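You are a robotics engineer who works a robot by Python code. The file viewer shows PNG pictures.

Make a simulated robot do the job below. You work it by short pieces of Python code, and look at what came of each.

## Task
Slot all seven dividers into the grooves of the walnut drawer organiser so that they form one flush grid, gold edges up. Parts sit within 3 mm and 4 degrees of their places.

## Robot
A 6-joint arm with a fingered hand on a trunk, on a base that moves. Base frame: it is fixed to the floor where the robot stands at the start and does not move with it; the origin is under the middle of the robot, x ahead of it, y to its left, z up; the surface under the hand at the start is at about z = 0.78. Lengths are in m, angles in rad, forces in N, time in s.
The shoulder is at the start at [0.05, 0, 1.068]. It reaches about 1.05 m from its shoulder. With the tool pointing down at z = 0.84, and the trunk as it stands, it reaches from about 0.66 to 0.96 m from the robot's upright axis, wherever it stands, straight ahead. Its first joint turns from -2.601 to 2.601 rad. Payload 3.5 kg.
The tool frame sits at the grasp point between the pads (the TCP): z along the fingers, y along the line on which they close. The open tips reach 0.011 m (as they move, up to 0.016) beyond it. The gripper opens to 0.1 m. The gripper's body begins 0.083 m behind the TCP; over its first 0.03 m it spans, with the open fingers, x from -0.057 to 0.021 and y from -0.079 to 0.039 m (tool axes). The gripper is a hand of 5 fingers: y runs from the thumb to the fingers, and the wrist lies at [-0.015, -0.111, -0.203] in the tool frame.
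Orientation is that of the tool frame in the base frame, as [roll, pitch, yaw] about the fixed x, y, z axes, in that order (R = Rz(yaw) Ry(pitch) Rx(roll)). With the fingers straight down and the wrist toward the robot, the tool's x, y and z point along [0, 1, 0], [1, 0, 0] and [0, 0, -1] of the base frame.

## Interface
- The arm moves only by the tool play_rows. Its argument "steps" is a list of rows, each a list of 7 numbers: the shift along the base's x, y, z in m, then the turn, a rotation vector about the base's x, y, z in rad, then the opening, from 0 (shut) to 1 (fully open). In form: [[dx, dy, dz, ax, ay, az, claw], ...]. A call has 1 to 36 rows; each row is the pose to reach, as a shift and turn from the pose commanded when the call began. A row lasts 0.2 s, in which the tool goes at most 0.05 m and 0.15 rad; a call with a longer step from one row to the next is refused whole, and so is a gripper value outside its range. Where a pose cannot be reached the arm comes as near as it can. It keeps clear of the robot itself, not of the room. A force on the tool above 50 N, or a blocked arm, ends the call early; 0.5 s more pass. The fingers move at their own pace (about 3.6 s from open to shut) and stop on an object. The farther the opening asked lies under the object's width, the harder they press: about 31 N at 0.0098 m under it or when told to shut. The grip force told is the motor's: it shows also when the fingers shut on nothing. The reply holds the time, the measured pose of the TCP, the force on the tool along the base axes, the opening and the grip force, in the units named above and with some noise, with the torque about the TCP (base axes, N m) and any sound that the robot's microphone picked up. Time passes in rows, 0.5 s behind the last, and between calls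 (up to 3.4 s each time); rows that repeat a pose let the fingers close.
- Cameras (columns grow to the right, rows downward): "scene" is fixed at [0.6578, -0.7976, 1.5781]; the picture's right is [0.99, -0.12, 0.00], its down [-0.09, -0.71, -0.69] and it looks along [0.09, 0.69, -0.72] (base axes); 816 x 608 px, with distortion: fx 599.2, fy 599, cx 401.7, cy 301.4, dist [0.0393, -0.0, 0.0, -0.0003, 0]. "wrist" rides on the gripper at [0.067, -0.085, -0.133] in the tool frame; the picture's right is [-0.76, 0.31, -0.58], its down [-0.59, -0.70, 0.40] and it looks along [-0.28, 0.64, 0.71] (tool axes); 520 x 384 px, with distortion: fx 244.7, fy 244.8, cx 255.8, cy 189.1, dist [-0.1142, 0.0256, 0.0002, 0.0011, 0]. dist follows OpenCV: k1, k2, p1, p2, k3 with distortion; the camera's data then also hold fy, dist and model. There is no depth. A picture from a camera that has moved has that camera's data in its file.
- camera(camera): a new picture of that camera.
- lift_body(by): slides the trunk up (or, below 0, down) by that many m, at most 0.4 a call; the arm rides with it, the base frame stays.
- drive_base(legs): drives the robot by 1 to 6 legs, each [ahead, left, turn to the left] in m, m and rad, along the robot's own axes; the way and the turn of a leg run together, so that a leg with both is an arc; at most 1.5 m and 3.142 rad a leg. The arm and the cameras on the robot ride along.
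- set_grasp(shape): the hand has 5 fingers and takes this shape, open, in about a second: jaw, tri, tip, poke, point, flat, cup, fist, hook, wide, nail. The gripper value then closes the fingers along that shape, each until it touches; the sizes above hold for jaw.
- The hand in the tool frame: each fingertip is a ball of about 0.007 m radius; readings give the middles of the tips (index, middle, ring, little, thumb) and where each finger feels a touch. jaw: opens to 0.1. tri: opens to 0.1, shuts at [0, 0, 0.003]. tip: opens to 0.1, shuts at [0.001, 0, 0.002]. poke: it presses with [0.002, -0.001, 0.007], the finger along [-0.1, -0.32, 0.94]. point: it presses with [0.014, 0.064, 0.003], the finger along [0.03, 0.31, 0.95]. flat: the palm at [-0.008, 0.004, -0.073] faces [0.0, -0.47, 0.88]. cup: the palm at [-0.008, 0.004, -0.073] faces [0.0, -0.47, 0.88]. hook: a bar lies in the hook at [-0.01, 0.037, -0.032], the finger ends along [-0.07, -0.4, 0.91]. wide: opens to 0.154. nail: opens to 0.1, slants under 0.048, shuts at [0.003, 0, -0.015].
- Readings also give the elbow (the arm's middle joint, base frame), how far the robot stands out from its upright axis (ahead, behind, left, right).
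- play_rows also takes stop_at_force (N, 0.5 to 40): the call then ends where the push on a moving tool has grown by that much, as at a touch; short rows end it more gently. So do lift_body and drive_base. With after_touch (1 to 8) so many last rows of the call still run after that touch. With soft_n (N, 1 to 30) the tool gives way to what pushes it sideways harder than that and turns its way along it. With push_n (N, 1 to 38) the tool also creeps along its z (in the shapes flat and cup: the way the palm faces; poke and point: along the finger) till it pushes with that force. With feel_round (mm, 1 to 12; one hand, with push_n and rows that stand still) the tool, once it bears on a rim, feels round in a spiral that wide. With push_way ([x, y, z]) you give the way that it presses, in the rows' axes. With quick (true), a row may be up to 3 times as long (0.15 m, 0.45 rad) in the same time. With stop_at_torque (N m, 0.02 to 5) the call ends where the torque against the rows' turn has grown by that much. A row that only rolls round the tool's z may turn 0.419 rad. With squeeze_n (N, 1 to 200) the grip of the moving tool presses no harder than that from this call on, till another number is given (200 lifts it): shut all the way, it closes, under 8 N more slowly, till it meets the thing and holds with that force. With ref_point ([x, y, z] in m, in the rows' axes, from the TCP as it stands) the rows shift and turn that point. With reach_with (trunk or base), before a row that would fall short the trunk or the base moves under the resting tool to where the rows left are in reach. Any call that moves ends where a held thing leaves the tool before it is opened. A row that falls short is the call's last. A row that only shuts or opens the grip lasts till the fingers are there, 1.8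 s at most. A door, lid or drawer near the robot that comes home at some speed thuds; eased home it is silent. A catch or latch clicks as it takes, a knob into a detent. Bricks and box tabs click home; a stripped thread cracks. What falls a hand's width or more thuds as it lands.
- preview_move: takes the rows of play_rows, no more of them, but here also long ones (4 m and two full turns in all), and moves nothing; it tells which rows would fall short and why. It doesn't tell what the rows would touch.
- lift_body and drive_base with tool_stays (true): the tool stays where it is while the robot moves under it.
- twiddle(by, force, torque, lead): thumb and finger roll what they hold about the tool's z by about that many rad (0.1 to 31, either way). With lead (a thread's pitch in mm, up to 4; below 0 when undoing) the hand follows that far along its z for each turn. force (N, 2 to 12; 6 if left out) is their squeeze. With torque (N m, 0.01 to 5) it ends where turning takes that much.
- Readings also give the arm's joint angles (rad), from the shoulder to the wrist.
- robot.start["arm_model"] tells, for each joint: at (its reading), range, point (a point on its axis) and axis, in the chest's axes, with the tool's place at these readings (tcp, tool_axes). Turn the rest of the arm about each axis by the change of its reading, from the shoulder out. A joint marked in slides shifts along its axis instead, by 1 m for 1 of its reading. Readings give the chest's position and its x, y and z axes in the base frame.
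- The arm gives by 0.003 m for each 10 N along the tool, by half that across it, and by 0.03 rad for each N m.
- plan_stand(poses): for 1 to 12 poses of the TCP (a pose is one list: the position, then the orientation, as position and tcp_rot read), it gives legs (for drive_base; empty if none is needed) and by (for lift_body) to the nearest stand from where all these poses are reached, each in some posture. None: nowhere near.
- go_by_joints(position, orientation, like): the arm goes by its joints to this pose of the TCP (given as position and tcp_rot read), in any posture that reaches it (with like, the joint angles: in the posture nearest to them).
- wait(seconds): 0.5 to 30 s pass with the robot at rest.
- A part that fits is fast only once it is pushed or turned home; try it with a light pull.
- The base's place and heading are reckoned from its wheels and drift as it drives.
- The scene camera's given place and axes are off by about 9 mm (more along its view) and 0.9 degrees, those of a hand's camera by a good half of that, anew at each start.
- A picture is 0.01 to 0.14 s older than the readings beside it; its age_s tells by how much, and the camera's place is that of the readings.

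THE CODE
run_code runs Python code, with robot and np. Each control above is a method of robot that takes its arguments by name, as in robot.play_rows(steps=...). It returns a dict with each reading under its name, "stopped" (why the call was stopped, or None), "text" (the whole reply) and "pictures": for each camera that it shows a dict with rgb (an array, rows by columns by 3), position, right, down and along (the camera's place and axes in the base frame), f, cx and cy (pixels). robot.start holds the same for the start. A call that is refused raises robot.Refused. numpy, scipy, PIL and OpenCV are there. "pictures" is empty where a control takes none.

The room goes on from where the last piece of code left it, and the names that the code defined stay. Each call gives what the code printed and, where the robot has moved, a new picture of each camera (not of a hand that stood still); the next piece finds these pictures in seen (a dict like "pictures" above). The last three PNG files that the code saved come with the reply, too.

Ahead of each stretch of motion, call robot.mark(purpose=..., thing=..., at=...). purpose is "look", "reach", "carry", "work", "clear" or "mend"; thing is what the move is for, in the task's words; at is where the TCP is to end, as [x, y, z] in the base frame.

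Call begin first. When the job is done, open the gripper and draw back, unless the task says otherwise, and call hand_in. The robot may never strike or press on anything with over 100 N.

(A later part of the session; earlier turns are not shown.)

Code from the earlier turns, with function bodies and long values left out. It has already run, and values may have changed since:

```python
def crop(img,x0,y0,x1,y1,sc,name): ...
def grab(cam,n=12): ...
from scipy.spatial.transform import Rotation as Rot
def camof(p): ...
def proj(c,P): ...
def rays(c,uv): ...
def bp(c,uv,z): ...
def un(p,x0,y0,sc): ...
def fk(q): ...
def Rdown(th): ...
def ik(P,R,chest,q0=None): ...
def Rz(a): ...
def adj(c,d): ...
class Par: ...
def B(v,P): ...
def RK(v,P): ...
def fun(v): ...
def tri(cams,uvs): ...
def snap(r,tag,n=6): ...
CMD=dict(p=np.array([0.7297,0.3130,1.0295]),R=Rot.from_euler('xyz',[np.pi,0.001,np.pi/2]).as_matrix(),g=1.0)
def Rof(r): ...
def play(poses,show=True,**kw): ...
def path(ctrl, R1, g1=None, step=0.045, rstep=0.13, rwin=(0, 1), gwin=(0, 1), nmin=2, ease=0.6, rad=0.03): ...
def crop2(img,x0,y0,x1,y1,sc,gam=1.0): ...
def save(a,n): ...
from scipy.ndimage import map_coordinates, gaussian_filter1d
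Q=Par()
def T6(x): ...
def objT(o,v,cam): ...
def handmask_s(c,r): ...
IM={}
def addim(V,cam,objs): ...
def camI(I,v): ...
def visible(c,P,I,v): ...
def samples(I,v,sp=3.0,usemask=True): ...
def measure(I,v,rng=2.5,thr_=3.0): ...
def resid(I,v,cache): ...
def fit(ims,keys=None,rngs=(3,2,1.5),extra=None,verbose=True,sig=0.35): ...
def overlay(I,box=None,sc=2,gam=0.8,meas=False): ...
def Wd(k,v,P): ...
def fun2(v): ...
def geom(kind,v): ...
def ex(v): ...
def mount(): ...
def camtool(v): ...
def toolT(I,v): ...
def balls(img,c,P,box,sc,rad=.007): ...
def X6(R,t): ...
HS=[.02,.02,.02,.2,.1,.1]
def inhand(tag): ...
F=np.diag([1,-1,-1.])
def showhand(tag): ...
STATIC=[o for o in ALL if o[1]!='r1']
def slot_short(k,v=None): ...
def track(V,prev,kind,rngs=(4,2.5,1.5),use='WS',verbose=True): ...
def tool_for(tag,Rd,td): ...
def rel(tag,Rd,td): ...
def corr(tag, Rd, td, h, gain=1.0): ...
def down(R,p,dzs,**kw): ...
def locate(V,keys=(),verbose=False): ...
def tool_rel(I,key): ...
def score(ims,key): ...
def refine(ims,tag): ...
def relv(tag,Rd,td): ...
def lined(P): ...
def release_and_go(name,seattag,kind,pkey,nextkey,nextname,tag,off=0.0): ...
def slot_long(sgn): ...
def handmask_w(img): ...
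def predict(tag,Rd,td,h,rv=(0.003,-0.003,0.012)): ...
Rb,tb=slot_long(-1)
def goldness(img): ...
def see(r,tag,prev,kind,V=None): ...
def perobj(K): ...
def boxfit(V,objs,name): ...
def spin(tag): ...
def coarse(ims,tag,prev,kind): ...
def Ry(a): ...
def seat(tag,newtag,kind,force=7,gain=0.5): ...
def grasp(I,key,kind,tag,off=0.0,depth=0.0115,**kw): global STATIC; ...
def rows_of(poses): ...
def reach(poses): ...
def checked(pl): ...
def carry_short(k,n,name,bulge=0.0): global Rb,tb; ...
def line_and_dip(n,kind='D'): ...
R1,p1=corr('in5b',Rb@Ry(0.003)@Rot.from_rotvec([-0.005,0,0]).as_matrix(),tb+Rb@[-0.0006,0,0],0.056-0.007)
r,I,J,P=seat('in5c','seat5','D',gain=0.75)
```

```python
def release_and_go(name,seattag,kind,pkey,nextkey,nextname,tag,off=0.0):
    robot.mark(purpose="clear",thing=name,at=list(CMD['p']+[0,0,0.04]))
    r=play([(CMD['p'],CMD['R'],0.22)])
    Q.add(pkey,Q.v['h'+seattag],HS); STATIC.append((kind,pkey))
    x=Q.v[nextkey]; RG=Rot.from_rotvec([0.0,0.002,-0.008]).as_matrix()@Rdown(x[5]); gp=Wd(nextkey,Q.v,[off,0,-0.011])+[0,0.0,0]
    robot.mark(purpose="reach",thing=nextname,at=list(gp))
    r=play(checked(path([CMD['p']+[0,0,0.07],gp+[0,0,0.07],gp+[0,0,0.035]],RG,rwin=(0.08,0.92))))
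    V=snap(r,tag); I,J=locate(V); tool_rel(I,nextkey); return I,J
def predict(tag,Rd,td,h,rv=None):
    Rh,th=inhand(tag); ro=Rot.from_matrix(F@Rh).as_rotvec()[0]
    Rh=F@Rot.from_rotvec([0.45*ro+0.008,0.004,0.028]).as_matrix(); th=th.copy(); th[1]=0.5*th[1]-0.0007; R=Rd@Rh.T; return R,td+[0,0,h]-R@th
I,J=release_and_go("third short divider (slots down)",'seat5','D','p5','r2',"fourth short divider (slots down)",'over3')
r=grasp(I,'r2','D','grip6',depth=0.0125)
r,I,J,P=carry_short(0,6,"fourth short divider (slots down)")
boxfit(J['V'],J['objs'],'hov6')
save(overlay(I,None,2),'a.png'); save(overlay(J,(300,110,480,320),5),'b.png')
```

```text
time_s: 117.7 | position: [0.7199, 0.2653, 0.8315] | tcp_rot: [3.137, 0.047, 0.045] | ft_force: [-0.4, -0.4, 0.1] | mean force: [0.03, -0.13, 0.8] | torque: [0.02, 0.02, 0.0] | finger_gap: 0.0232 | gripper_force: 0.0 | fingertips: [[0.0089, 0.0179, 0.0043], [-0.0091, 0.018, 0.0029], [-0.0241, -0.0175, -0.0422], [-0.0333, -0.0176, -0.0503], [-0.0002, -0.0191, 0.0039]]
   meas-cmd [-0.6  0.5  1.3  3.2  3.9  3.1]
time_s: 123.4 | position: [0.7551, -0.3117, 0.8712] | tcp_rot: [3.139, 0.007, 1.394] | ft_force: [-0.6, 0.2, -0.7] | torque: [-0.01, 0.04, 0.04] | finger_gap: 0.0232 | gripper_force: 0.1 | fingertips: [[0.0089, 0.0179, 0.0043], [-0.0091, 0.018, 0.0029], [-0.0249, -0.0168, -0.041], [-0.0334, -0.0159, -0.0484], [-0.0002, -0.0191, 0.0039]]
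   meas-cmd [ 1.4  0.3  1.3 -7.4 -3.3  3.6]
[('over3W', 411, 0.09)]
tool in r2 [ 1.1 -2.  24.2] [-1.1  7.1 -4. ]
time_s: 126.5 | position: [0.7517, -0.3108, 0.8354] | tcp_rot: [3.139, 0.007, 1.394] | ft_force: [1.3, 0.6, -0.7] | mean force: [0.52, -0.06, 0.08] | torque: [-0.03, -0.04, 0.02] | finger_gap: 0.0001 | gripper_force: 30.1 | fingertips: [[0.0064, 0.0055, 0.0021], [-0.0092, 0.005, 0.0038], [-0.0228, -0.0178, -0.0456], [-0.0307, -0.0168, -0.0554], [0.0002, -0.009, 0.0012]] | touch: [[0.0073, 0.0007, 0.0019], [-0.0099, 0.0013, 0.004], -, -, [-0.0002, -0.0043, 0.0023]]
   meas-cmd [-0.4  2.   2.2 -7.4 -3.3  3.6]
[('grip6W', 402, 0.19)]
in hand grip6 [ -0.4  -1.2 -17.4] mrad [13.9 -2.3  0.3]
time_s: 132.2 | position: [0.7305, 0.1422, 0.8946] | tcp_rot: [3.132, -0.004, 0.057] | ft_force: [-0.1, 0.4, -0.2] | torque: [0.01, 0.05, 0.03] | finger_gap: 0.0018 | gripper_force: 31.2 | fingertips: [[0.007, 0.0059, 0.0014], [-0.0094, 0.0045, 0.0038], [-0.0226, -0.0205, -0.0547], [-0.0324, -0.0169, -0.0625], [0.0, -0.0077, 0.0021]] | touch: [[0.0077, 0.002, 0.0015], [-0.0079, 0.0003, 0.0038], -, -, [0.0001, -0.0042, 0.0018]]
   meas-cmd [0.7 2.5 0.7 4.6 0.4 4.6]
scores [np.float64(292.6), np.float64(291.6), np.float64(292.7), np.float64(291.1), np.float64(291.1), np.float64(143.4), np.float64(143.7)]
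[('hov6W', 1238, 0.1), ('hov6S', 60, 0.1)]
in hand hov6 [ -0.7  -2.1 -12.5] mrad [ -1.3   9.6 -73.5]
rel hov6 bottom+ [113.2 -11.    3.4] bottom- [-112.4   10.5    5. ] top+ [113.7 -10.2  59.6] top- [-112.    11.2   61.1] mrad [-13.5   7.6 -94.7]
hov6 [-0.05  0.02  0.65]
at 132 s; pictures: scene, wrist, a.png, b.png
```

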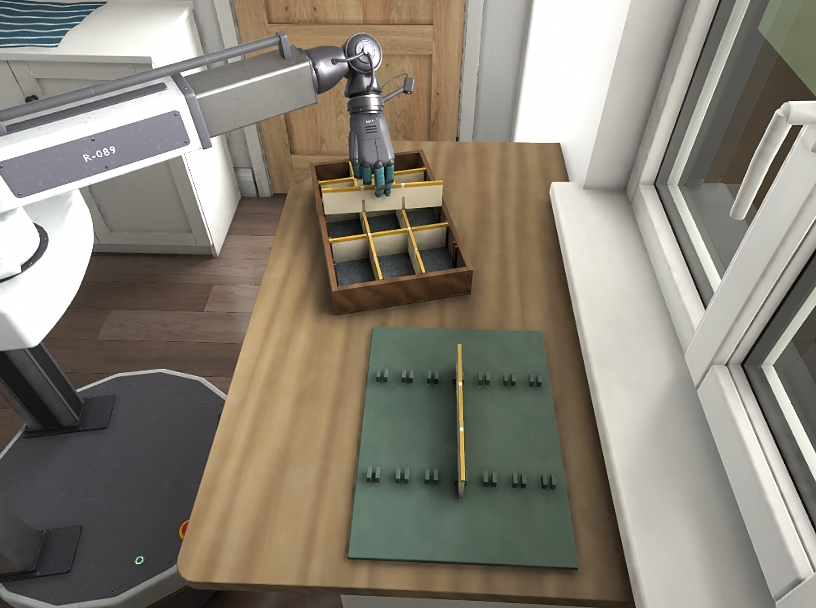

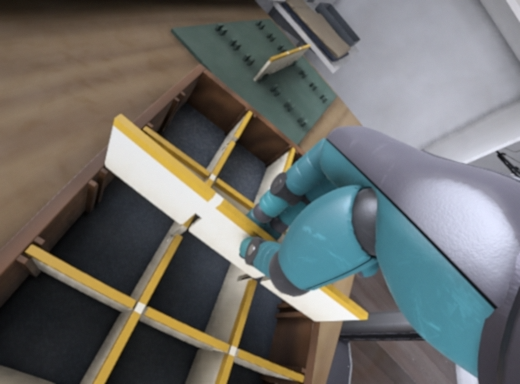

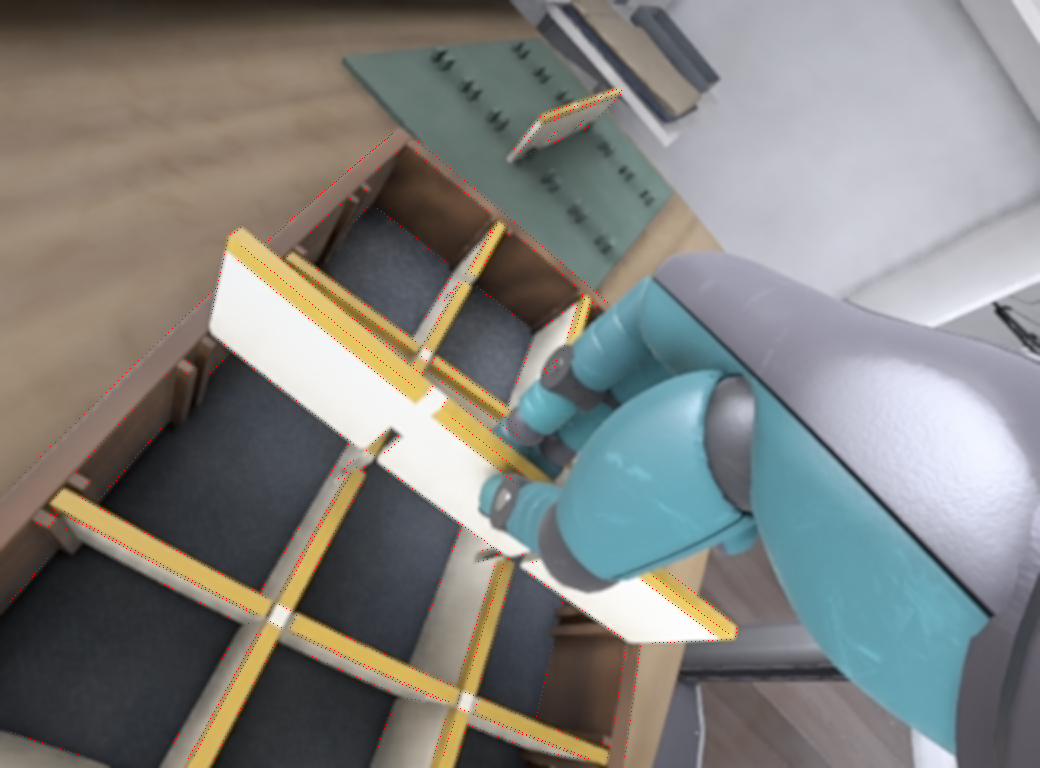

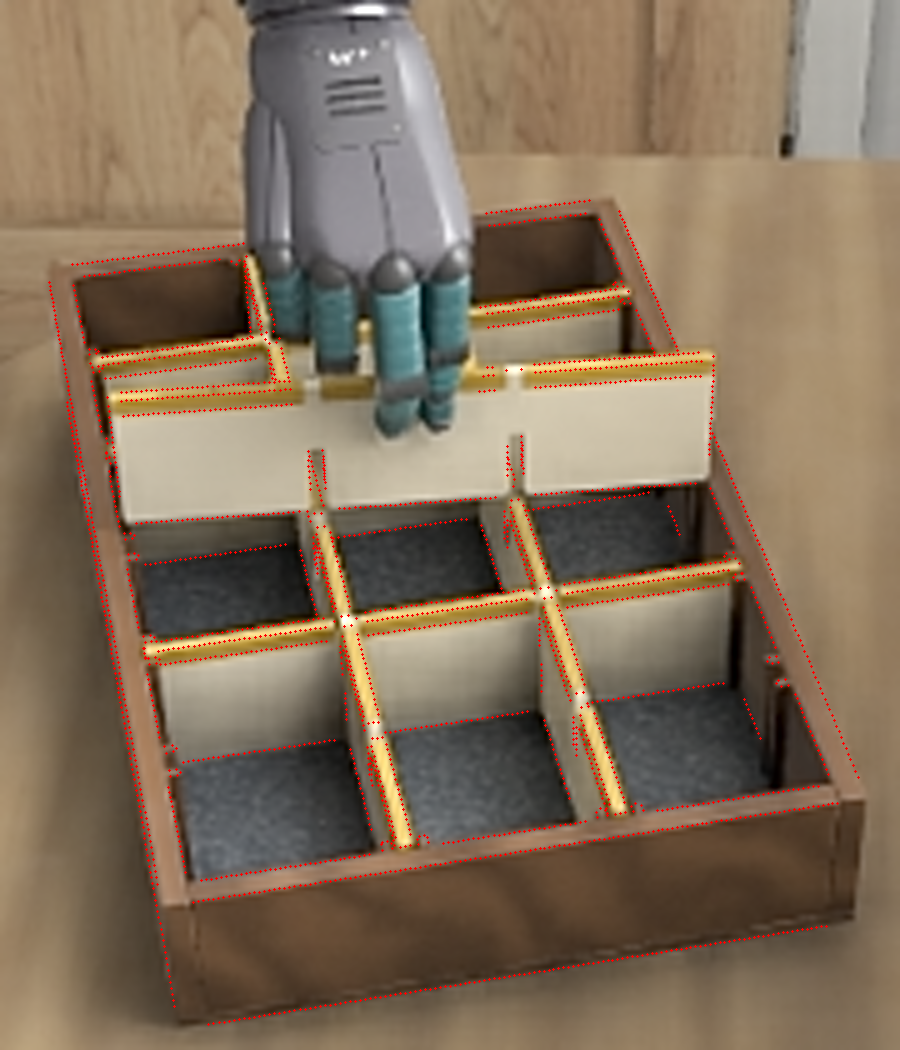

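```python
r,I,J,P=line_and_dip(6)
if r['stopped'] is None and P[:2,2].max()<-0.015 and np.abs(P[:2,1]).max()<0.0015:
    r,I,J,P=seat('in6','seat6','D',gain=0.7)
save(overlay(I,None,2),'a.png')
```

```text
time_s: 133.0 | position: [0.7283, 0.1408, 0.8942] | tcp_rot: [3.141, -0.006, 0.151] | ft_force: [-0.1, 0.3, -0.4] | torque: [0.0, 0.0, 0.03] | finger_gap: 0.0018 | gripper_force: 31.0 | fingertips: [[0.007, 0.0059, 0.0014], [-0.0094, 0.0045, 0.0038], [-0.0226, -0.0205, -0.0547], [-0.0324, -0.0169, -0.0625], [0.0, -0.0077, 0.0021]] | touch: [[0.0076, 0.0024, 0.002], [-0.0081, -0.0003, 0.0045], -, -, [0.0, -0.0041, 0.0016]]
   meas-cmd [-1.   1.4  0.6 -0.6  6.   4. ]
scores [np.float64(296.5), np.float64(296.5), np.float64(296.6), np.float64(296.9), np.float64(296.5), np.float64(142.1), np.float64(296.8)]
[('hov6bW', 1253, 0.1), ('hov6bS', 62, 0.19)]
in hand hov6b [ -0.8  -2.1 -12.4] mrad [ -2.1  10.8 -73.6]
rel hov6b bottom+ [112.1  -0.3   3.3] bottom- [-114.5   -0.2    4.9] top+ [112.6  -0.1  59.5] top- [-114.1    0.1   61.1] mrad [-4.3  7.3 -0.8]
time_s: 134.8 | position: [0.7309, 0.1411, 0.8688] | tcp_rot: [3.139, -0.016, 0.15] | ft_force: [0.7, 0.2, -0.5] | torque: [0.03, 0.03, 0.01] | finger_gap: 0.0 | gripper_force: 31.1 | fingertips: [[0.007, 0.0059, 0.0014], [-0.0094, 0.0045, 0.0038], [-0.0226, -0.0205, -0.0547], [-0.0324, -0.0169, -0.0625], [0.0, -0.0077, 0.0021]] | touch: [[0.0076, 0.0024, 0.002], [-0.0081, 0.0001, 0.004], -, -, [-0.0009, -0.0044, 0.002]]
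   meas-cmd [ 1.   1.6 -0.5 -4.6  0.7  2.4]
scores [np.float64(294.0), np.float64(293.0), np.float64(293.1), np.float64(293.0), np.float64(293.3), np.float64(140.3), np.float64(293.2)]
[('in6W', 1218, 0.1), ('in6S', 59, 0.11)]
in hand in6 [ -0.9  -2.1 -12.5] mrad [  1.5  11.1 -72.5]
rel in6 bottom+ [113.5  -0.6 -20.6] bottom- [-113.1   -0.6  -21.2] top+ [113.4  -0.5  35.6] top- [-113.3   -0.5   35. ] mrad [-3.  -2.6 -0. ]
time_s: 137.1 | position: [0.7299, 0.1398, 0.8345] | tcp_rot: [-3.136, -0.011, 0.151] | ft_force: [-1.4, 1.0, 1.8] | torque: [0.0, 0.0, -0.02] | finger_gap: 0.0 | gripper_force: 30.4 | fingertips: [[0.007, 0.0059, 0.0014], [-0.0094, 0.0045, 0.0038], [-0.0226, -0.0205, -0.0547], [-0.0324, -0.0169, -0.0625], [0.0, -0.0077, 0.0021]] | touch: [[0.0072, 0.002, 0.002], [-0.0086, 0.0001, 0.0039], -, -, [-0.0012, -0.004, 0.0024]]
   meas-cmd [ 0.1 -0.1  1.7  0.8  4.9  3.5]
scores [np.float64(275.0), np.float64(275.0), np.float64(274.9), np.float64(263.9), np.float64(274.9), np.float64(274.9), np.float64(275.1)]
[('seat6W', 1499, 0.1), ('seat6S', 29, 0.1)]
in hand seat6 [ -0.9  -2.2 -12.6] mrad [ -1.9   8.3 -75.4]
rel seat6 bottom+ [112.8  -0.4 -55.7] bottom- [-113.9    0.1  -55.7] top+ [112.8  -0.6   0.5] top- [-113.9   -0.     0.5] mrad [ 3.3  0.2 -2.5]
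at 137 s; pictures: scene, wrist, a.png
```

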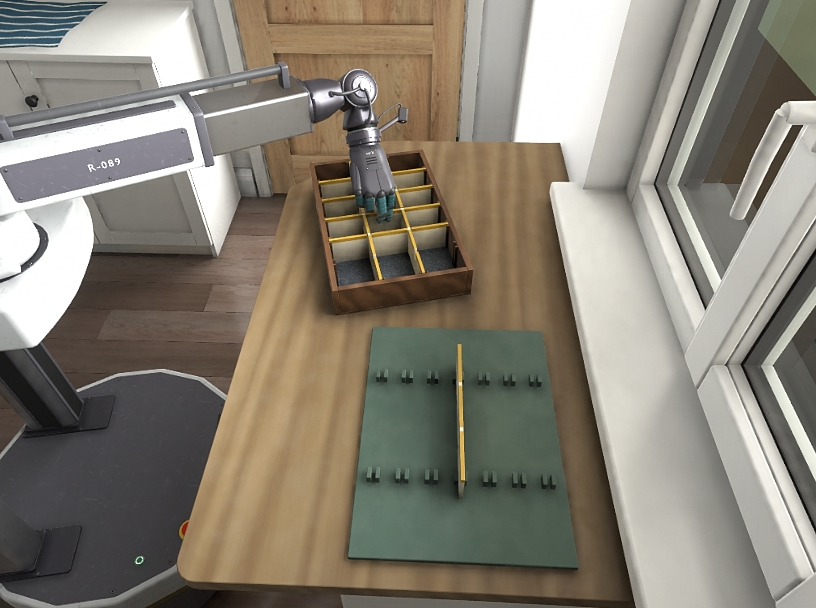

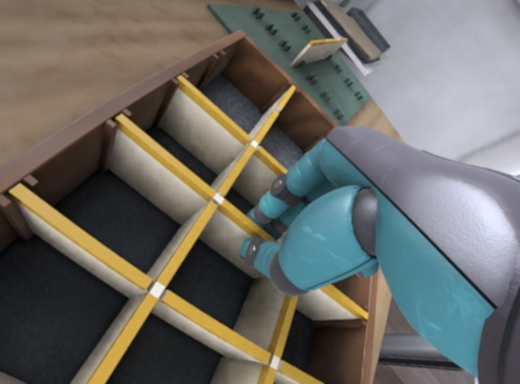

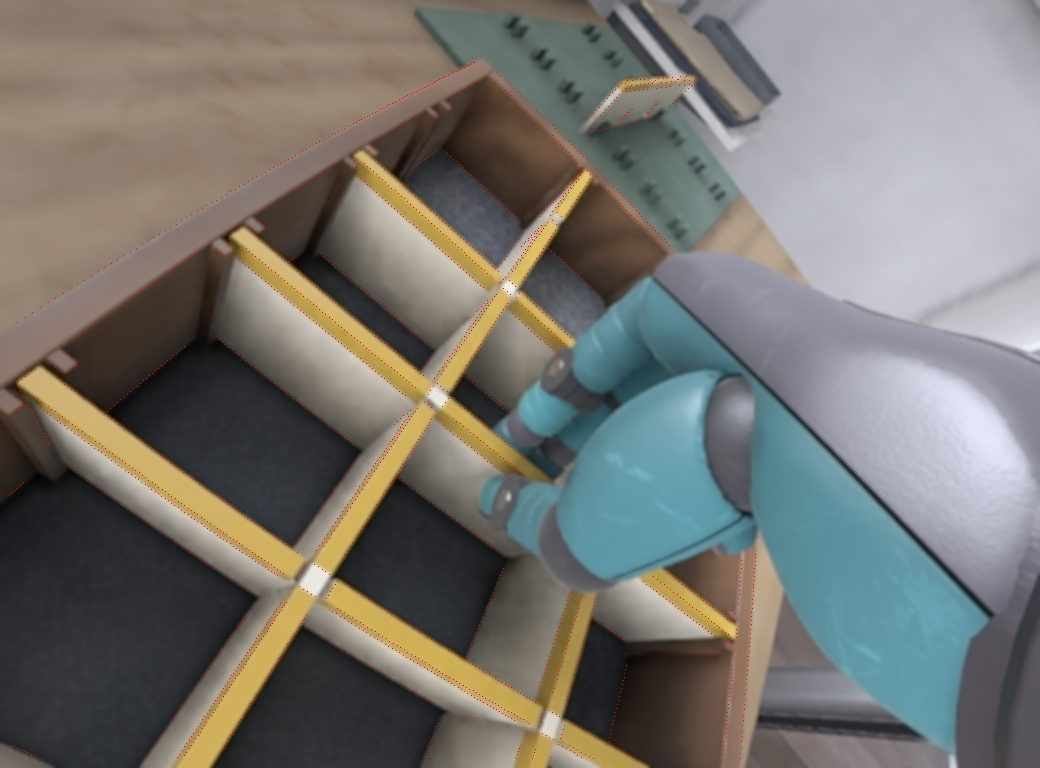

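```python
I,J=release_and_go("fourth short divider (slots down)",'seat6','D','p6','r3',"last short divider (slots down)",'over4')
r=grasp(I,'r3','D','grip7',depth=0.013)
R_,t_=toolT(IM['grip7W'],Q.v); Rh,th=inhand('grip7')
if abs(th[2]+0.013)>0.002: Q.v['hgrip7']=X6(R_@F,R_@[0,-0.001,-0.013]+t_)
r,I,J,P=carry_short(-2,7,"last short divider (slots down)")
save(overlay(I,None,2),'a.png'); save(overlay(J,(300,110,480,320),5),'b.png')
```

```text
time_s: 138.8 | position: [0.7281, 0.1404, 0.8347] | tcp_rot: [-3.135, -0.007, 0.152] | ft_force: [-0.5, -0.2, 0.6] | mean force: [-0.32, -0.09, 0.62] | torque: [-0.02, 0.0, 0.0] | finger_gap: 0.0219 | gripper_force: 0.1 | fingertips: [[0.0085, 0.0184, 0.0039], [-0.0096, 0.0187, 0.0041], [-0.0221, -0.0181, -0.0424], [-0.033, -0.0159, -0.0501], [-0.0015, -0.0199, 0.0029]]
   meas-cmd [-1.7  0.5  1.9  1.2  9.   4.5]
time_s: 143.6 | position: [0.7935, -0.3175, 0.8708] | tcp_rot: [-3.14, 0.001, 1.395] | ft_force: [0.1, -0.1, 0.3] | torque: [0.01, 0.02, 0.01] | finger_gap: 0.0216 | gripper_force: 0.0 | fingertips: [[0.0085, 0.0184, 0.0039], [-0.0096, 0.0187, 0.0041], [-0.0237, -0.0171, -0.0408], [-0.0331, -0.0164, -0.0495], [-0.0015, -0.0199, 0.0029]]
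   meas-cmd [ 0.4  1.2  0.8 -0.7 -0.3  3.8]
[('over4W', 236, 0.09)]
tool in r3 [ 1.2 -0.4 23.8] [ 5.7  1.9 -4.3]
time_s: 146.4 | position: [0.7945, -0.3183, 0.8339] | tcp_rot: [-3.141, 0.001, 1.399] | ft_force: [0.9, 0.7, 0.2] | mean force: [0.31, 0.02, 0.08] | torque: [0.0, -0.04, 0.09] | finger_gap: 0.004 | gripper_force: 30.9 | fingertips: [[0.006, 0.0079, 0.002], [-0.009, 0.0074, 0.0048], [-0.0233, -0.0185, -0.0469], [-0.0312, -0.0165, -0.0564], [0.0009, -0.0058, 0.0009]] | touch: [[0.0054, 0.0035, 0.002], [-0.0089, 0.0031, 0.0042], -, -, [0.0007, -0.0015, 0.0009]]
   meas-cmd [ 1.3  1.6  0.8 -0.9 -1.2  7.8]
[('grip7W', 218, 0.29)]
in hand grip7 [-1.4 -0.1 -8.1] mrad [ -7.5 -11.    1.7]
time_s: 151.9 | position: [0.7396, 0.0185, 0.9007] | tcp_rot: [3.139, 0.003, 0.057] | ft_force: [-0.2, 0.8, -1.1] | torque: [0.0, 0.02, 0.01] | finger_gap: 0.0037 | gripper_force: 30.8 | fingertips: [[0.0051, 0.0086, 0.0027], [-0.009, 0.0042, 0.0034], [-0.023, -0.0191, -0.0541], [-0.0316, -0.0171, -0.0624], [0.0018, -0.0076, 0.0019]] | touch: [[0.0055, 0.006, 0.0022], [-0.007, -0.0001, 0.0034], -, -, [0.0006, -0.0038, 0.0019]]
   meas-cmd [0.2 2.3 2.4 5.  7.4 4.6]
scores [np.float64(102.6), np.float64(88.6), np.float64(182.5), np.float64(99.6), np.float64(186.7), np.float64(72.3), np.float64(184.7)]
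[('hov7W', 839, 0.2), ('hov7S', 61, 0.48)]
in hand hov7 [-0.3  3.6 -9.2] mrad [  66.   -76.1 -215.5]
rel hov7 bottom+ [114.6 -28.3  15.1] bottom- [-104.9   25.9   -0.7] top+ [109.9 -30.9  71.1] top- [-109.6   23.3   55.2] mrad [  55.9  -77.4 -239.4]
at 152 s; pictures: scene, wrist, a.png, b.png
```

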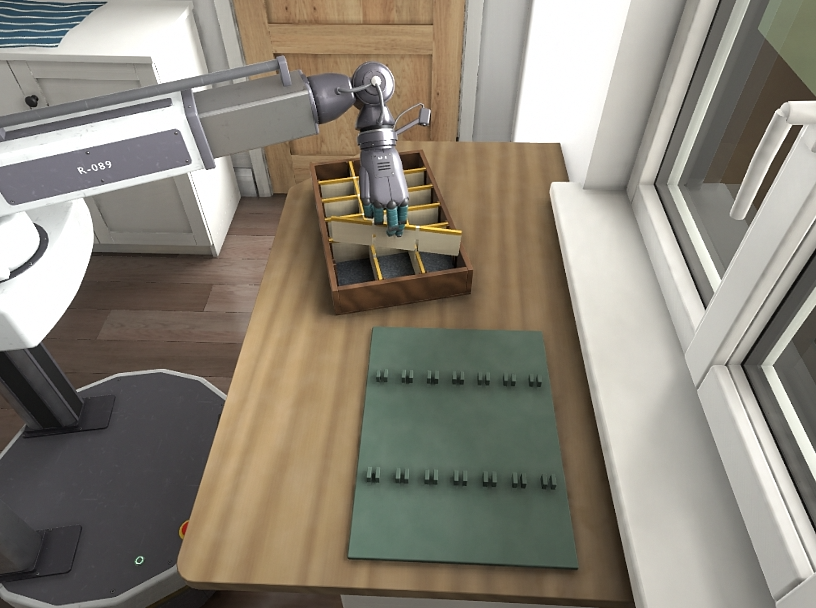

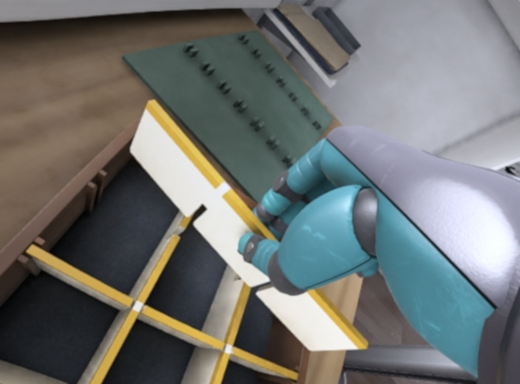

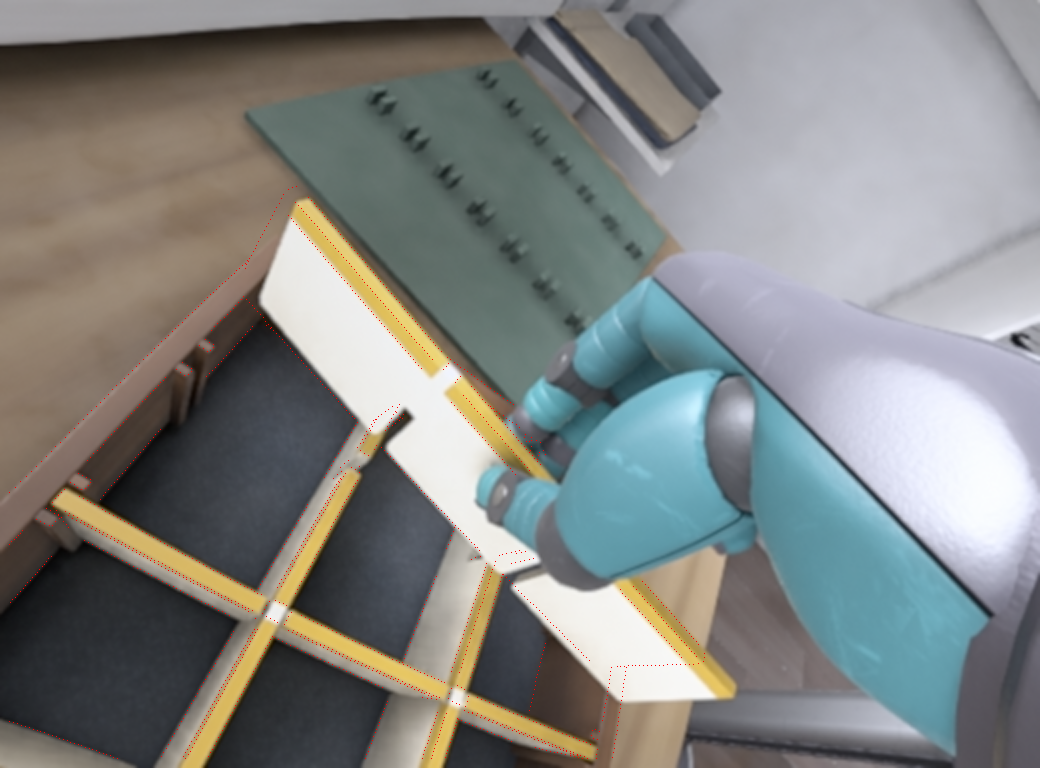

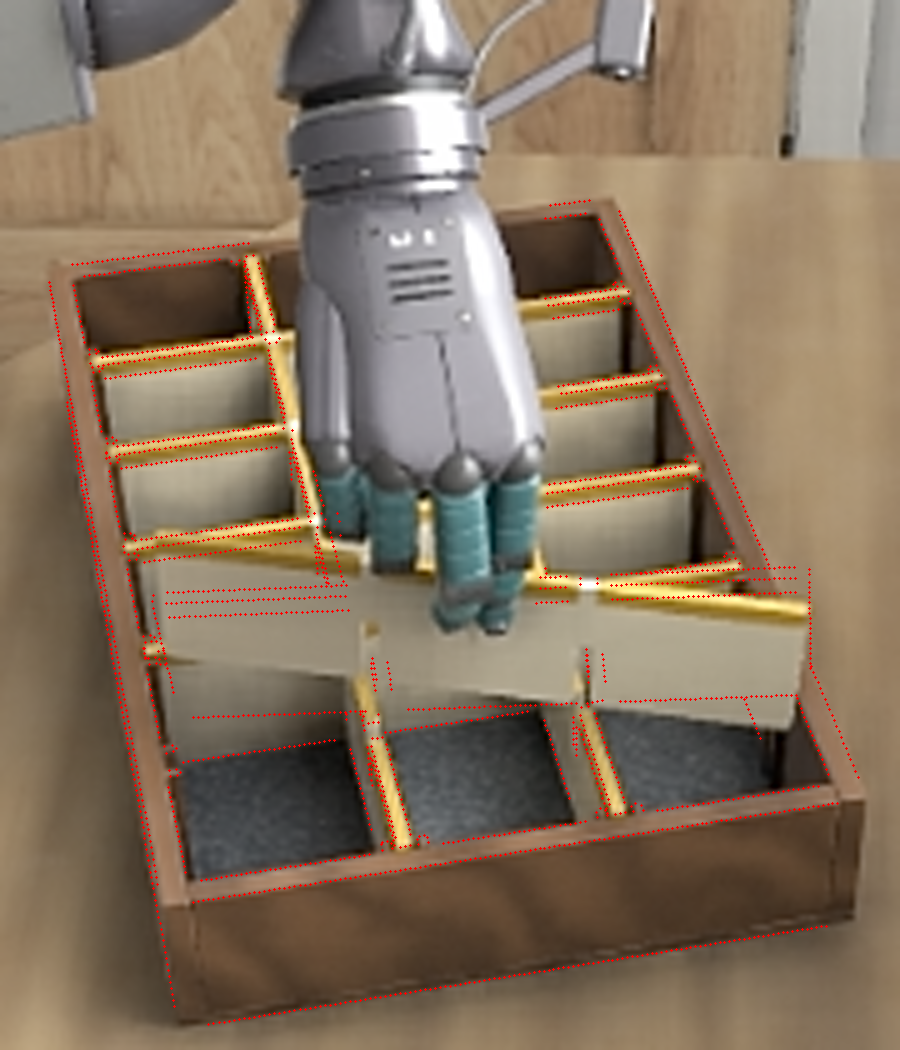

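```python
ls=Q.v['dd'][0]; px=Q.v['gd'][0]; H=Q.v['dd'][3]
wp=un([[301,203],[735,690],[447,376],[259,303],[620,702]],0,0,2); sp_=un([[806,606],[158,535],[590,584],[790,731]],300,110,5)
Q.s['hhov7']=np.array([.02,.02,.02,.3,.3,.3])
def f3(v): return np.r_[(proj(camI(I,v),Wd('hhov7',v,[[ls,0,0],[-ls,0,0],[px,0,0],[ls,.0028,-H],[-ls,.0028,-H]]))-wp).ravel(),(proj(camI(J,v),Wd('hhov7',v,[[ls,0,0],[-ls,0,0],[px,0,0],[ls,-.0028,-H]]))-sp_).ravel()]
Q.solve(f3,['hhov7'],loss=None); print(np.round(f3(Q.v),1))
fit([I,J],['hhov7','nhov7W'],verbose=False); refine([I,J],'hov7'); rel('hov7',Rb,tb); spin('hov7'); perobj(I); perobj(J)
save(overlay(I,None,2),'a.png'); save(overlay(J,(310,180,480,290),6),'b.png')
```

```text
hhov7 [ 0.7406  0.0173  0.9117  0.0337  0.0512 -0.255 ] +- [ 0.4  0.5  0.5 13.8  4.8  4.2]
[-0.6  0.2 -0.4  0.6  1.  -0.9 -0.4  0.3 -0.  -0.4  0.2  0.5 -0.7 -0.3 -0.3 -0.1 -0.1  0.2]
[('hov7W', 925, 0.19), ('hov7S', 77, 0.11)]
scores [np.float64(353.4), np.float64(353.5), np.float64(353.3), np.float64(353.5), np.float64(353.3), np.float64(164.8), np.float64(158.4)]
[('hov7W', 925, 0.2), ('hov7S', 77, 0.1)]
in hand hov7 [  0.8   0.7 -13.1] mrad [  69.    40.2 -315.3]
rel hov7 bottom+ [106.6 -34.8   5.4] bottom- [-106.9   40.4   16.4] top+ [108.2 -38.5  61.5] top- [-105.3   36.7   72.5] mrad [  60.5   39.1 -339.9]
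hov7 yaw scene-wrist mrad -7.4 dt 0.021
hov7W [('box', 193, 0.3), ('p2', 163, 0.1), ('p3', 115, 0.2), ('p4', 110, 0.2), ('p6', 20, 0.8), ('hhov7', 324, 0.1)]
hov7S [('hhov7', 75, 0.15)]
at 152 s; pictures: a.png, b.png
```

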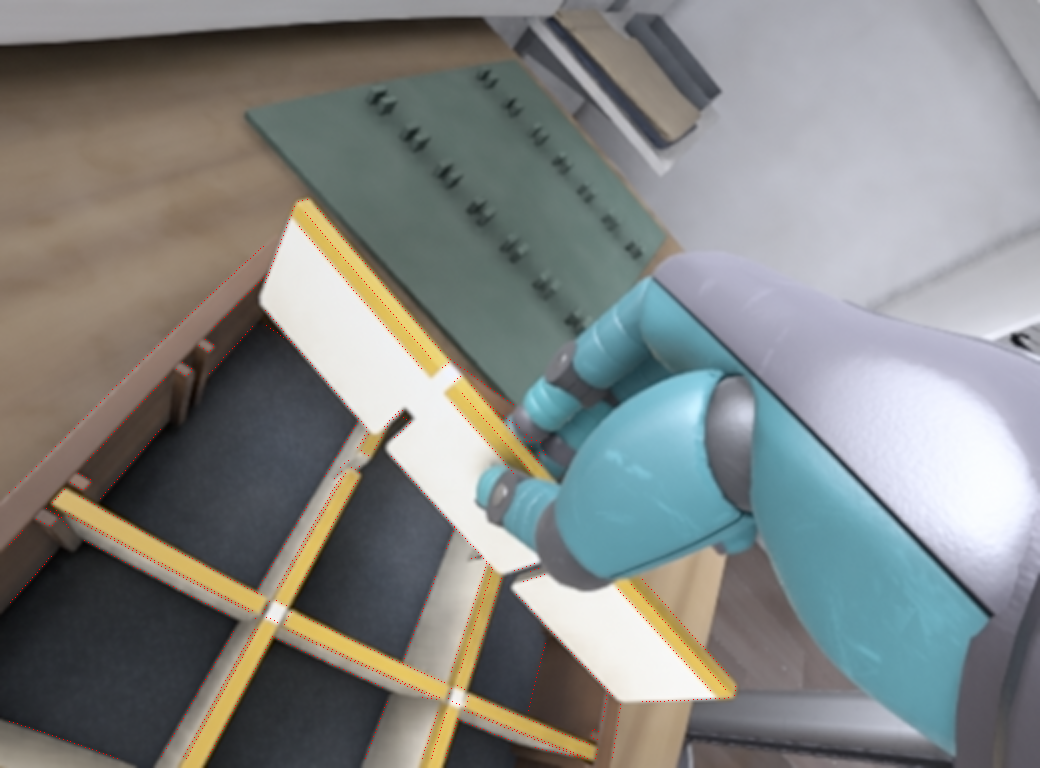

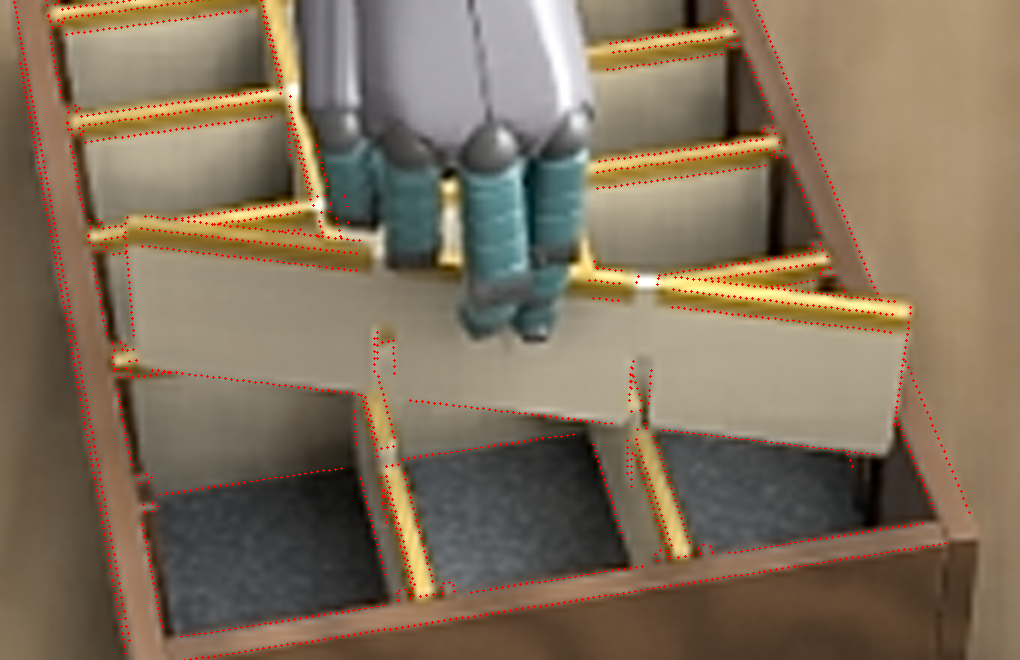

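```python
for tg in('hov2','hov2b','hov5','hov5b','hov6','hov6b','hov7'): spin(tg); print(np.round(Q.v['n'+tg+'W']*1000,1))
Q.s['hhov7']=np.array([.02,.02,.02,.3,.3,.3])
save(np.hstack([crop2(IM[k+'W']['img'],220,170,320,290,5,.7) for k in('hov6','grip7','hov7')]),'a.png')
```

```text
hov2 yaw scene-wrist mrad 0.7 dt -0.013
[ 0.5  0.5  2.   1.5 -0.8  1.6]
hov2b yaw scene-wrist mrad -0.3 dt -0.013
[ 0.7 -1.3 -0.5  1.4 -0.3  0.2]
hov5 yaw scene-wrist mrad 9.9 dt 0.021
[-0.8 -0.5 -0.1  1.8  3.7 -1.1]
hov5b yaw scene-wrist mrad 12.1 dt -0.013
[-0.9 -1.1  0.3  1.5  3.   0.5]
hov6 yaw scene-wrist mrad 4.3 dt -0.013
[-0.4  0.   0.1  2.4  1.4 -0.3]
hov6b yaw scene-wrist mrad 6.1 dt -0.013
[-0.5  0.  -0.4  0.8  2.3  0.8]
hov7 yaw scene-wrist mrad -7.5 dt 0.021
[-1.2  1.   0.1  2.6  5.4  4. ]
at 152 s; pictures: a.png
```

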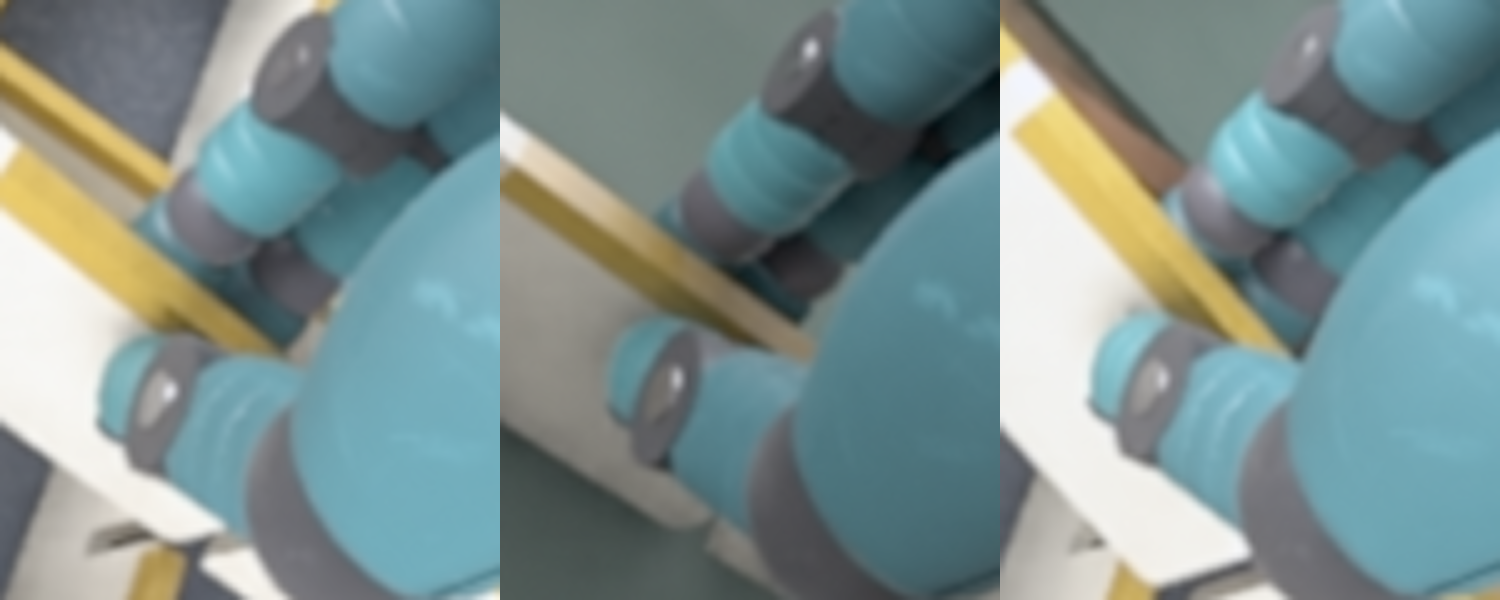

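```python
HS=[.02,.02,.02,.3,.2,.3]
for k in('p2','p3','p4','p6'): Q.m[k]=Q.v[k].copy(); Q.s[k]=np.array([.0006,.0006,.0003,.01,.001,.003])
Q.m['hhov7']=Q.v['hhov7'].copy()
fit([I,J,IM['seat6W'],IM['hov6W']],['hhov7','nhov7W','nseat6W','nhov6W','hseat6','hhov6','p2','p3','p4','p6'],rngs=(1.5,),verbose=False); rel('hov7',Rb,tb); perobj(I)
R1,p1=corr('hov7',Rb,tb,0.056+0.006)
r=play(path([p1],R1,nmin=4)); I,J,P=see(r,'hov7b','hov7','D'); perobj(I); perobj(J)
save(overlay(I,None,2),'a.png'); save(overlay(J,(310,180,480,290),6),'b.png')
```

```text
[('hov7W', 925, 0.11), ('hov7S', 77, 0.17), ('seat6W', 1499, 0.12), ('hov6W', 1238, 0.13)]
rel hov7 bottom+ [106.7 -35.    5.5] bottom- [-107.    39.6   16.7] top+ [108.3 -38.8  61.6] top- [-105.4   35.8   72.8] mrad [  62.7   39.9 -337. ]
hov7W [('box', 193, 0.28), ('p2', 163, 0.08), ('p3', 115, 0.08), ('p4', 110, 0.15), ('p6', 20, 0.05), ('hhov7', 324, 0.1)]
time_s: 153.1 | position: [0.7384, 0.0181, 0.896] | tcp_rot: [3.065, -0.028, 0.396] | ft_force: [0.3, 0.0, -0.9] | torque: [-0.02, 0.0, 0.01] | finger_gap: 0.0036 | gripper_force: 31.0 | fingertips: [[0.0033, 0.0094, 0.0018], [-0.0088, 0.0018, 0.0021], [-0.023, -0.0191, -0.0541], [-0.0316, -0.0171, -0.0624], [0.0035, -0.0054, 0.0016]] | touch: [[0.0063, 0.0064, 0.002], [-0.0072, -0.0007, 0.0011], -, -, [0.0006, -0.0015, 0.0017]]
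   meas-cmd [-0.   1.4  2.8 -3.7  5.6  5.1]
scores [np.float64(360.6), np.float64(360.4), np.float64(360.6), np.float64(360.6), np.float64(360.8), np.float64(160.4), np.float64(148.7)]
[('hov7bW', 1017, 0.1), ('hov7bS', 69, 0.2)]
in hand hov7b [  1.4   1.2 -13.5] mrad [  65.    65.8 -491.7]
rel hov7b bottom+ [111.  -21.5   3.9] bottom- [-112.1   18.7    7.5] top+ [112.  -21.1  60. ] top- [-111.1   19.2   63.7] mrad [  -9.9   17.2 -178.5]
hov7bW [('box', 158, 0.2), ('p2', 269, 0.1), ('p3', 94, 0.2), ('p4', 121, 0.2), ('p6', 38, 0.1), ('hhov7b', 337, 0.1)]
hov7bS [('hhov7b', 69, 0.2)]
at 153 s; pictures: scene, wrist, a.png, b.png
```

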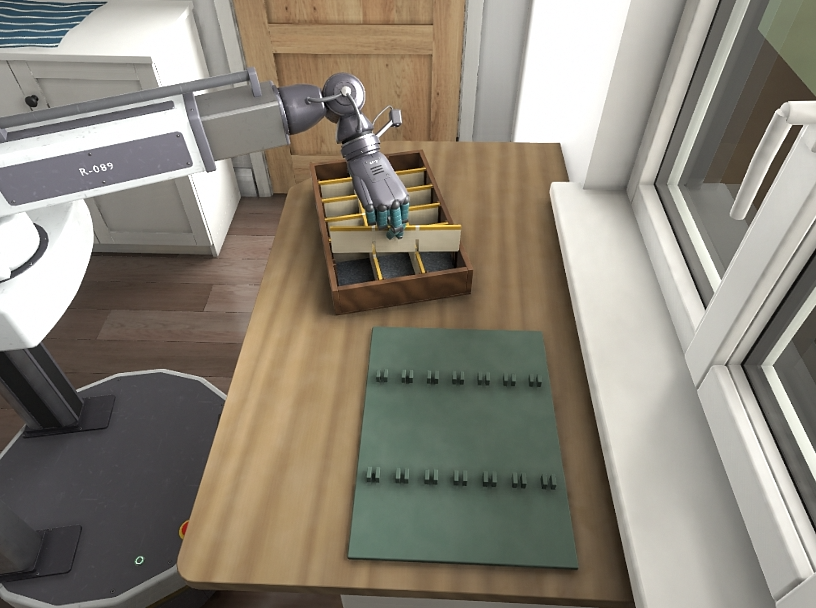

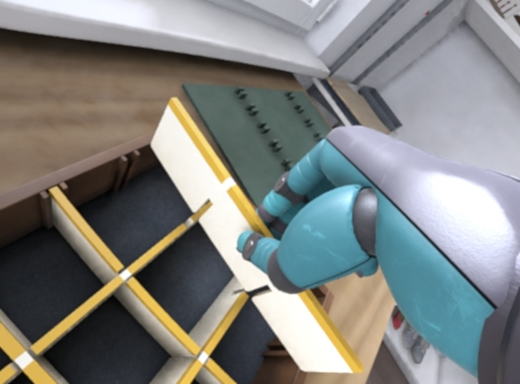

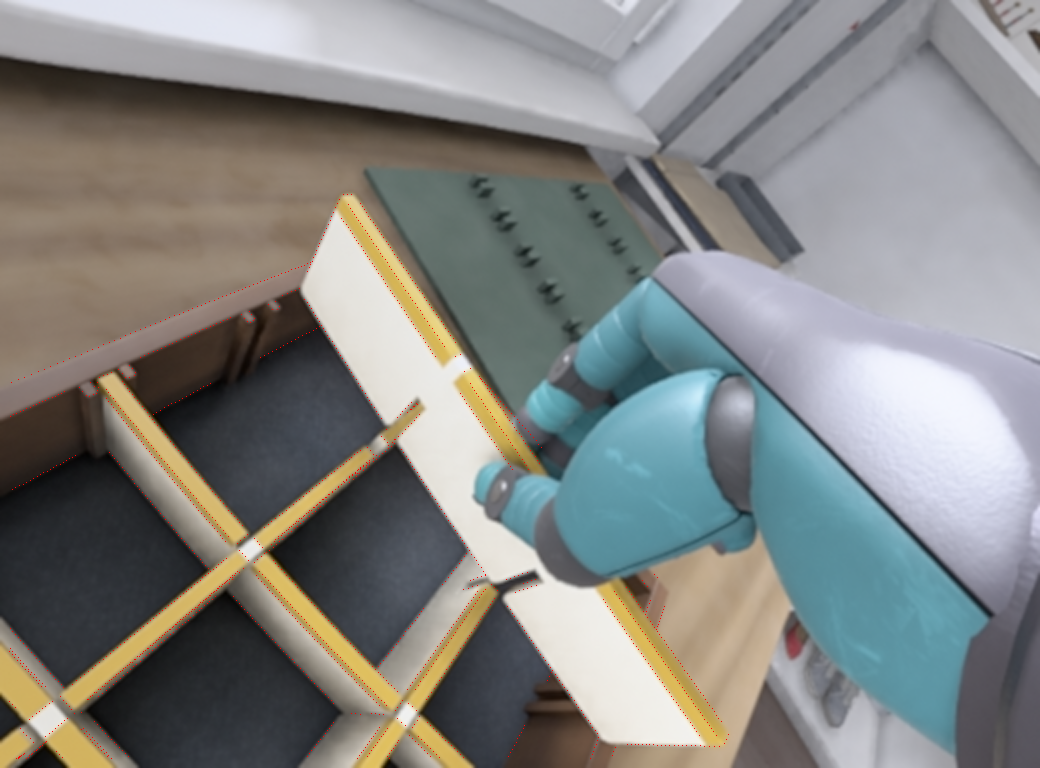

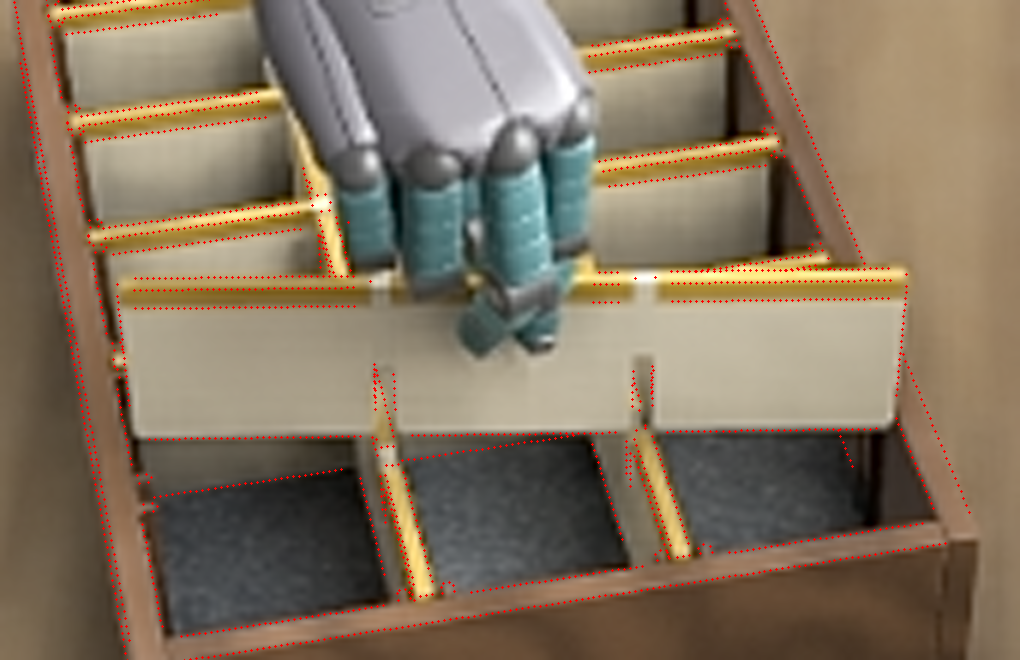

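```python
robot.mark(purpose="mend",thing="last short divider, turned in the fingers",at=list(CMD['p']+[0,0,0.002]))
def coarse(ims,tag,prev,kind,yr=None):
    from scipy.optimize import differential_evolution
    R,t=toolT(ims[0],Q.v); Rh,th=inhand(prev); l=Q.v['dd'][1 if kind=='L' else 0]; h=Q.v['dd'][2]; xs=np.linspace(-l+.001,l-.001,90)
    rv0=Rot.from_matrix(F@Rh).as_rotvec(); th0=Rh.T@th; data=[]
    for K in ims:
        c=camI(K,Q.v); sg=np.sign(((c['t']-(R@th+t))@(R@Rh))[1])
        rows=[(0,0,1),(sg*h,-.0033,1),(sg*h,-.011,-1),(-sg*(h+.002),.002,-1)]
        Pn=np.array([[x,y,z] for y,z,w_ in rows for x in xs]+[[e*(l+d),0,0] for e in(1,-1) for d in(-.002,-.001,.001,.002,.003)])
        wn=np.array([w_ for y,z,w_ in rows for x in xs]+[3,3,-2,-2,-2]*2,float)
        data.append((c,goldness(K['img']),K['mask'],Pn,wn))
    def pose(x): Rn=F@Rot.from_rotvec(x[3:]).as_matrix(); return R@Rn,R@(Rn@th0+x[:3])+t
    def f(x):
        Rd,td=pose(x); s_=0
        for c,G,M,Pn,wn in data:
            u=proj(c,Pn@Rd.T+td); g=map_coordinates(G,[u[:,1],u[:,0]],order=1); m=map_coordinates(M,[u[:,1],u[:,0]],order=0)
            s_+=(g*wn*(m==0)).sum()
        return -s_+2*((x[:3]/[.002,.002,.001])**2).sum()+((x[3]-rv0[0])/.05)**2
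    best=None
    for sd in(1,2,3):
        o=differential_evolution(f,[(-.005,.005),(-.005,.005),(-.003,.003),(rv0[0]-.12,rv0[0]+.12),(rv0[1]-.12,rv0[1]+.12),(rv0[2]-.3,.1)],x0=np.r_[0,0,0,rv0],seed=sd,popsize=18,maxiter=70,tol=1e-3,polish=False)
        if best is None or o.fun<best.fun: best=o
    Q.v['h'+tag]=X6(*pose(best.x)); Q.m['h'+tag]=Q.v['h'+tag].copy(); return best
p1=CMD['p']+[0,0,0.002]
r=play([(p1,CMD['R'],0.0)]*3,squeeze_n=10); I,J,P=see(r,'hov7c','hov7b','D'); perobj(I); perobj(J)
save(overlay(I,None,2),'a.png'); save(overlay(J,(310,180,480,290),6),'b.png')
```

```text
time_s: 154.1 | position: [0.7383, 0.0169, 0.8961] | tcp_rot: [3.065, -0.03, 0.394] | ft_force: [-0.3, 0.2, -0.1] | mean force: [0.13, -0.14, -0.33] | torque: [-0.01, -0.02, -0.01] | finger_gap: 0.0026 | gripper_force: 10.8 | fingertips: [[0.0081, 0.0081, 0.001], [-0.008, 0.007, 0.0034], [-0.023, -0.0191, -0.0541], [-0.0316, -0.0171, -0.0624], [-0.0031, -0.0092, 0.002]] | touch: [[0.0087, 0.0032, 0.0021], [-0.0074, 0.0024, 0.0029], -, -, [-0.004, -0.0035, 0.0032]]
   meas-cmd [-0.1  0.2  0.9 -3.   3.8  3.1]
scores [np.float64(317.5), np.float64(317.4), np.float64(316.5), np.float64(317.6), np.float64(317.7), np.float64(316.4), np.float64(317.7)]
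[('hov7cW', 1022, 0.1), ('hov7cS', 68, 0.2)]
in hand hov7c [ -2.9   1.  -11.9] mrad [145.  131.1 -17.6]
rel hov7c bottom+ [98.1 32.1 -6.2] bottom- [-117.7  -33.2   16.8] top+ [104.6  30.4  49.6] top- [-111.2  -34.9   72.6] mrad [ 48.5 110.4 290.1]
hov7cW [('box', 234, 0.2), ('p2', 266, 0.1), ('p3', 74, 0.3), ('p4', 127, 0.2), ('p6', 37, 0.1), ('hhov7c', 284, 0.1)]
hov7cS [('hhov7c', 68, 0.2)]
at 154 s; pictures: scene, wrist, a.png, b.png
```

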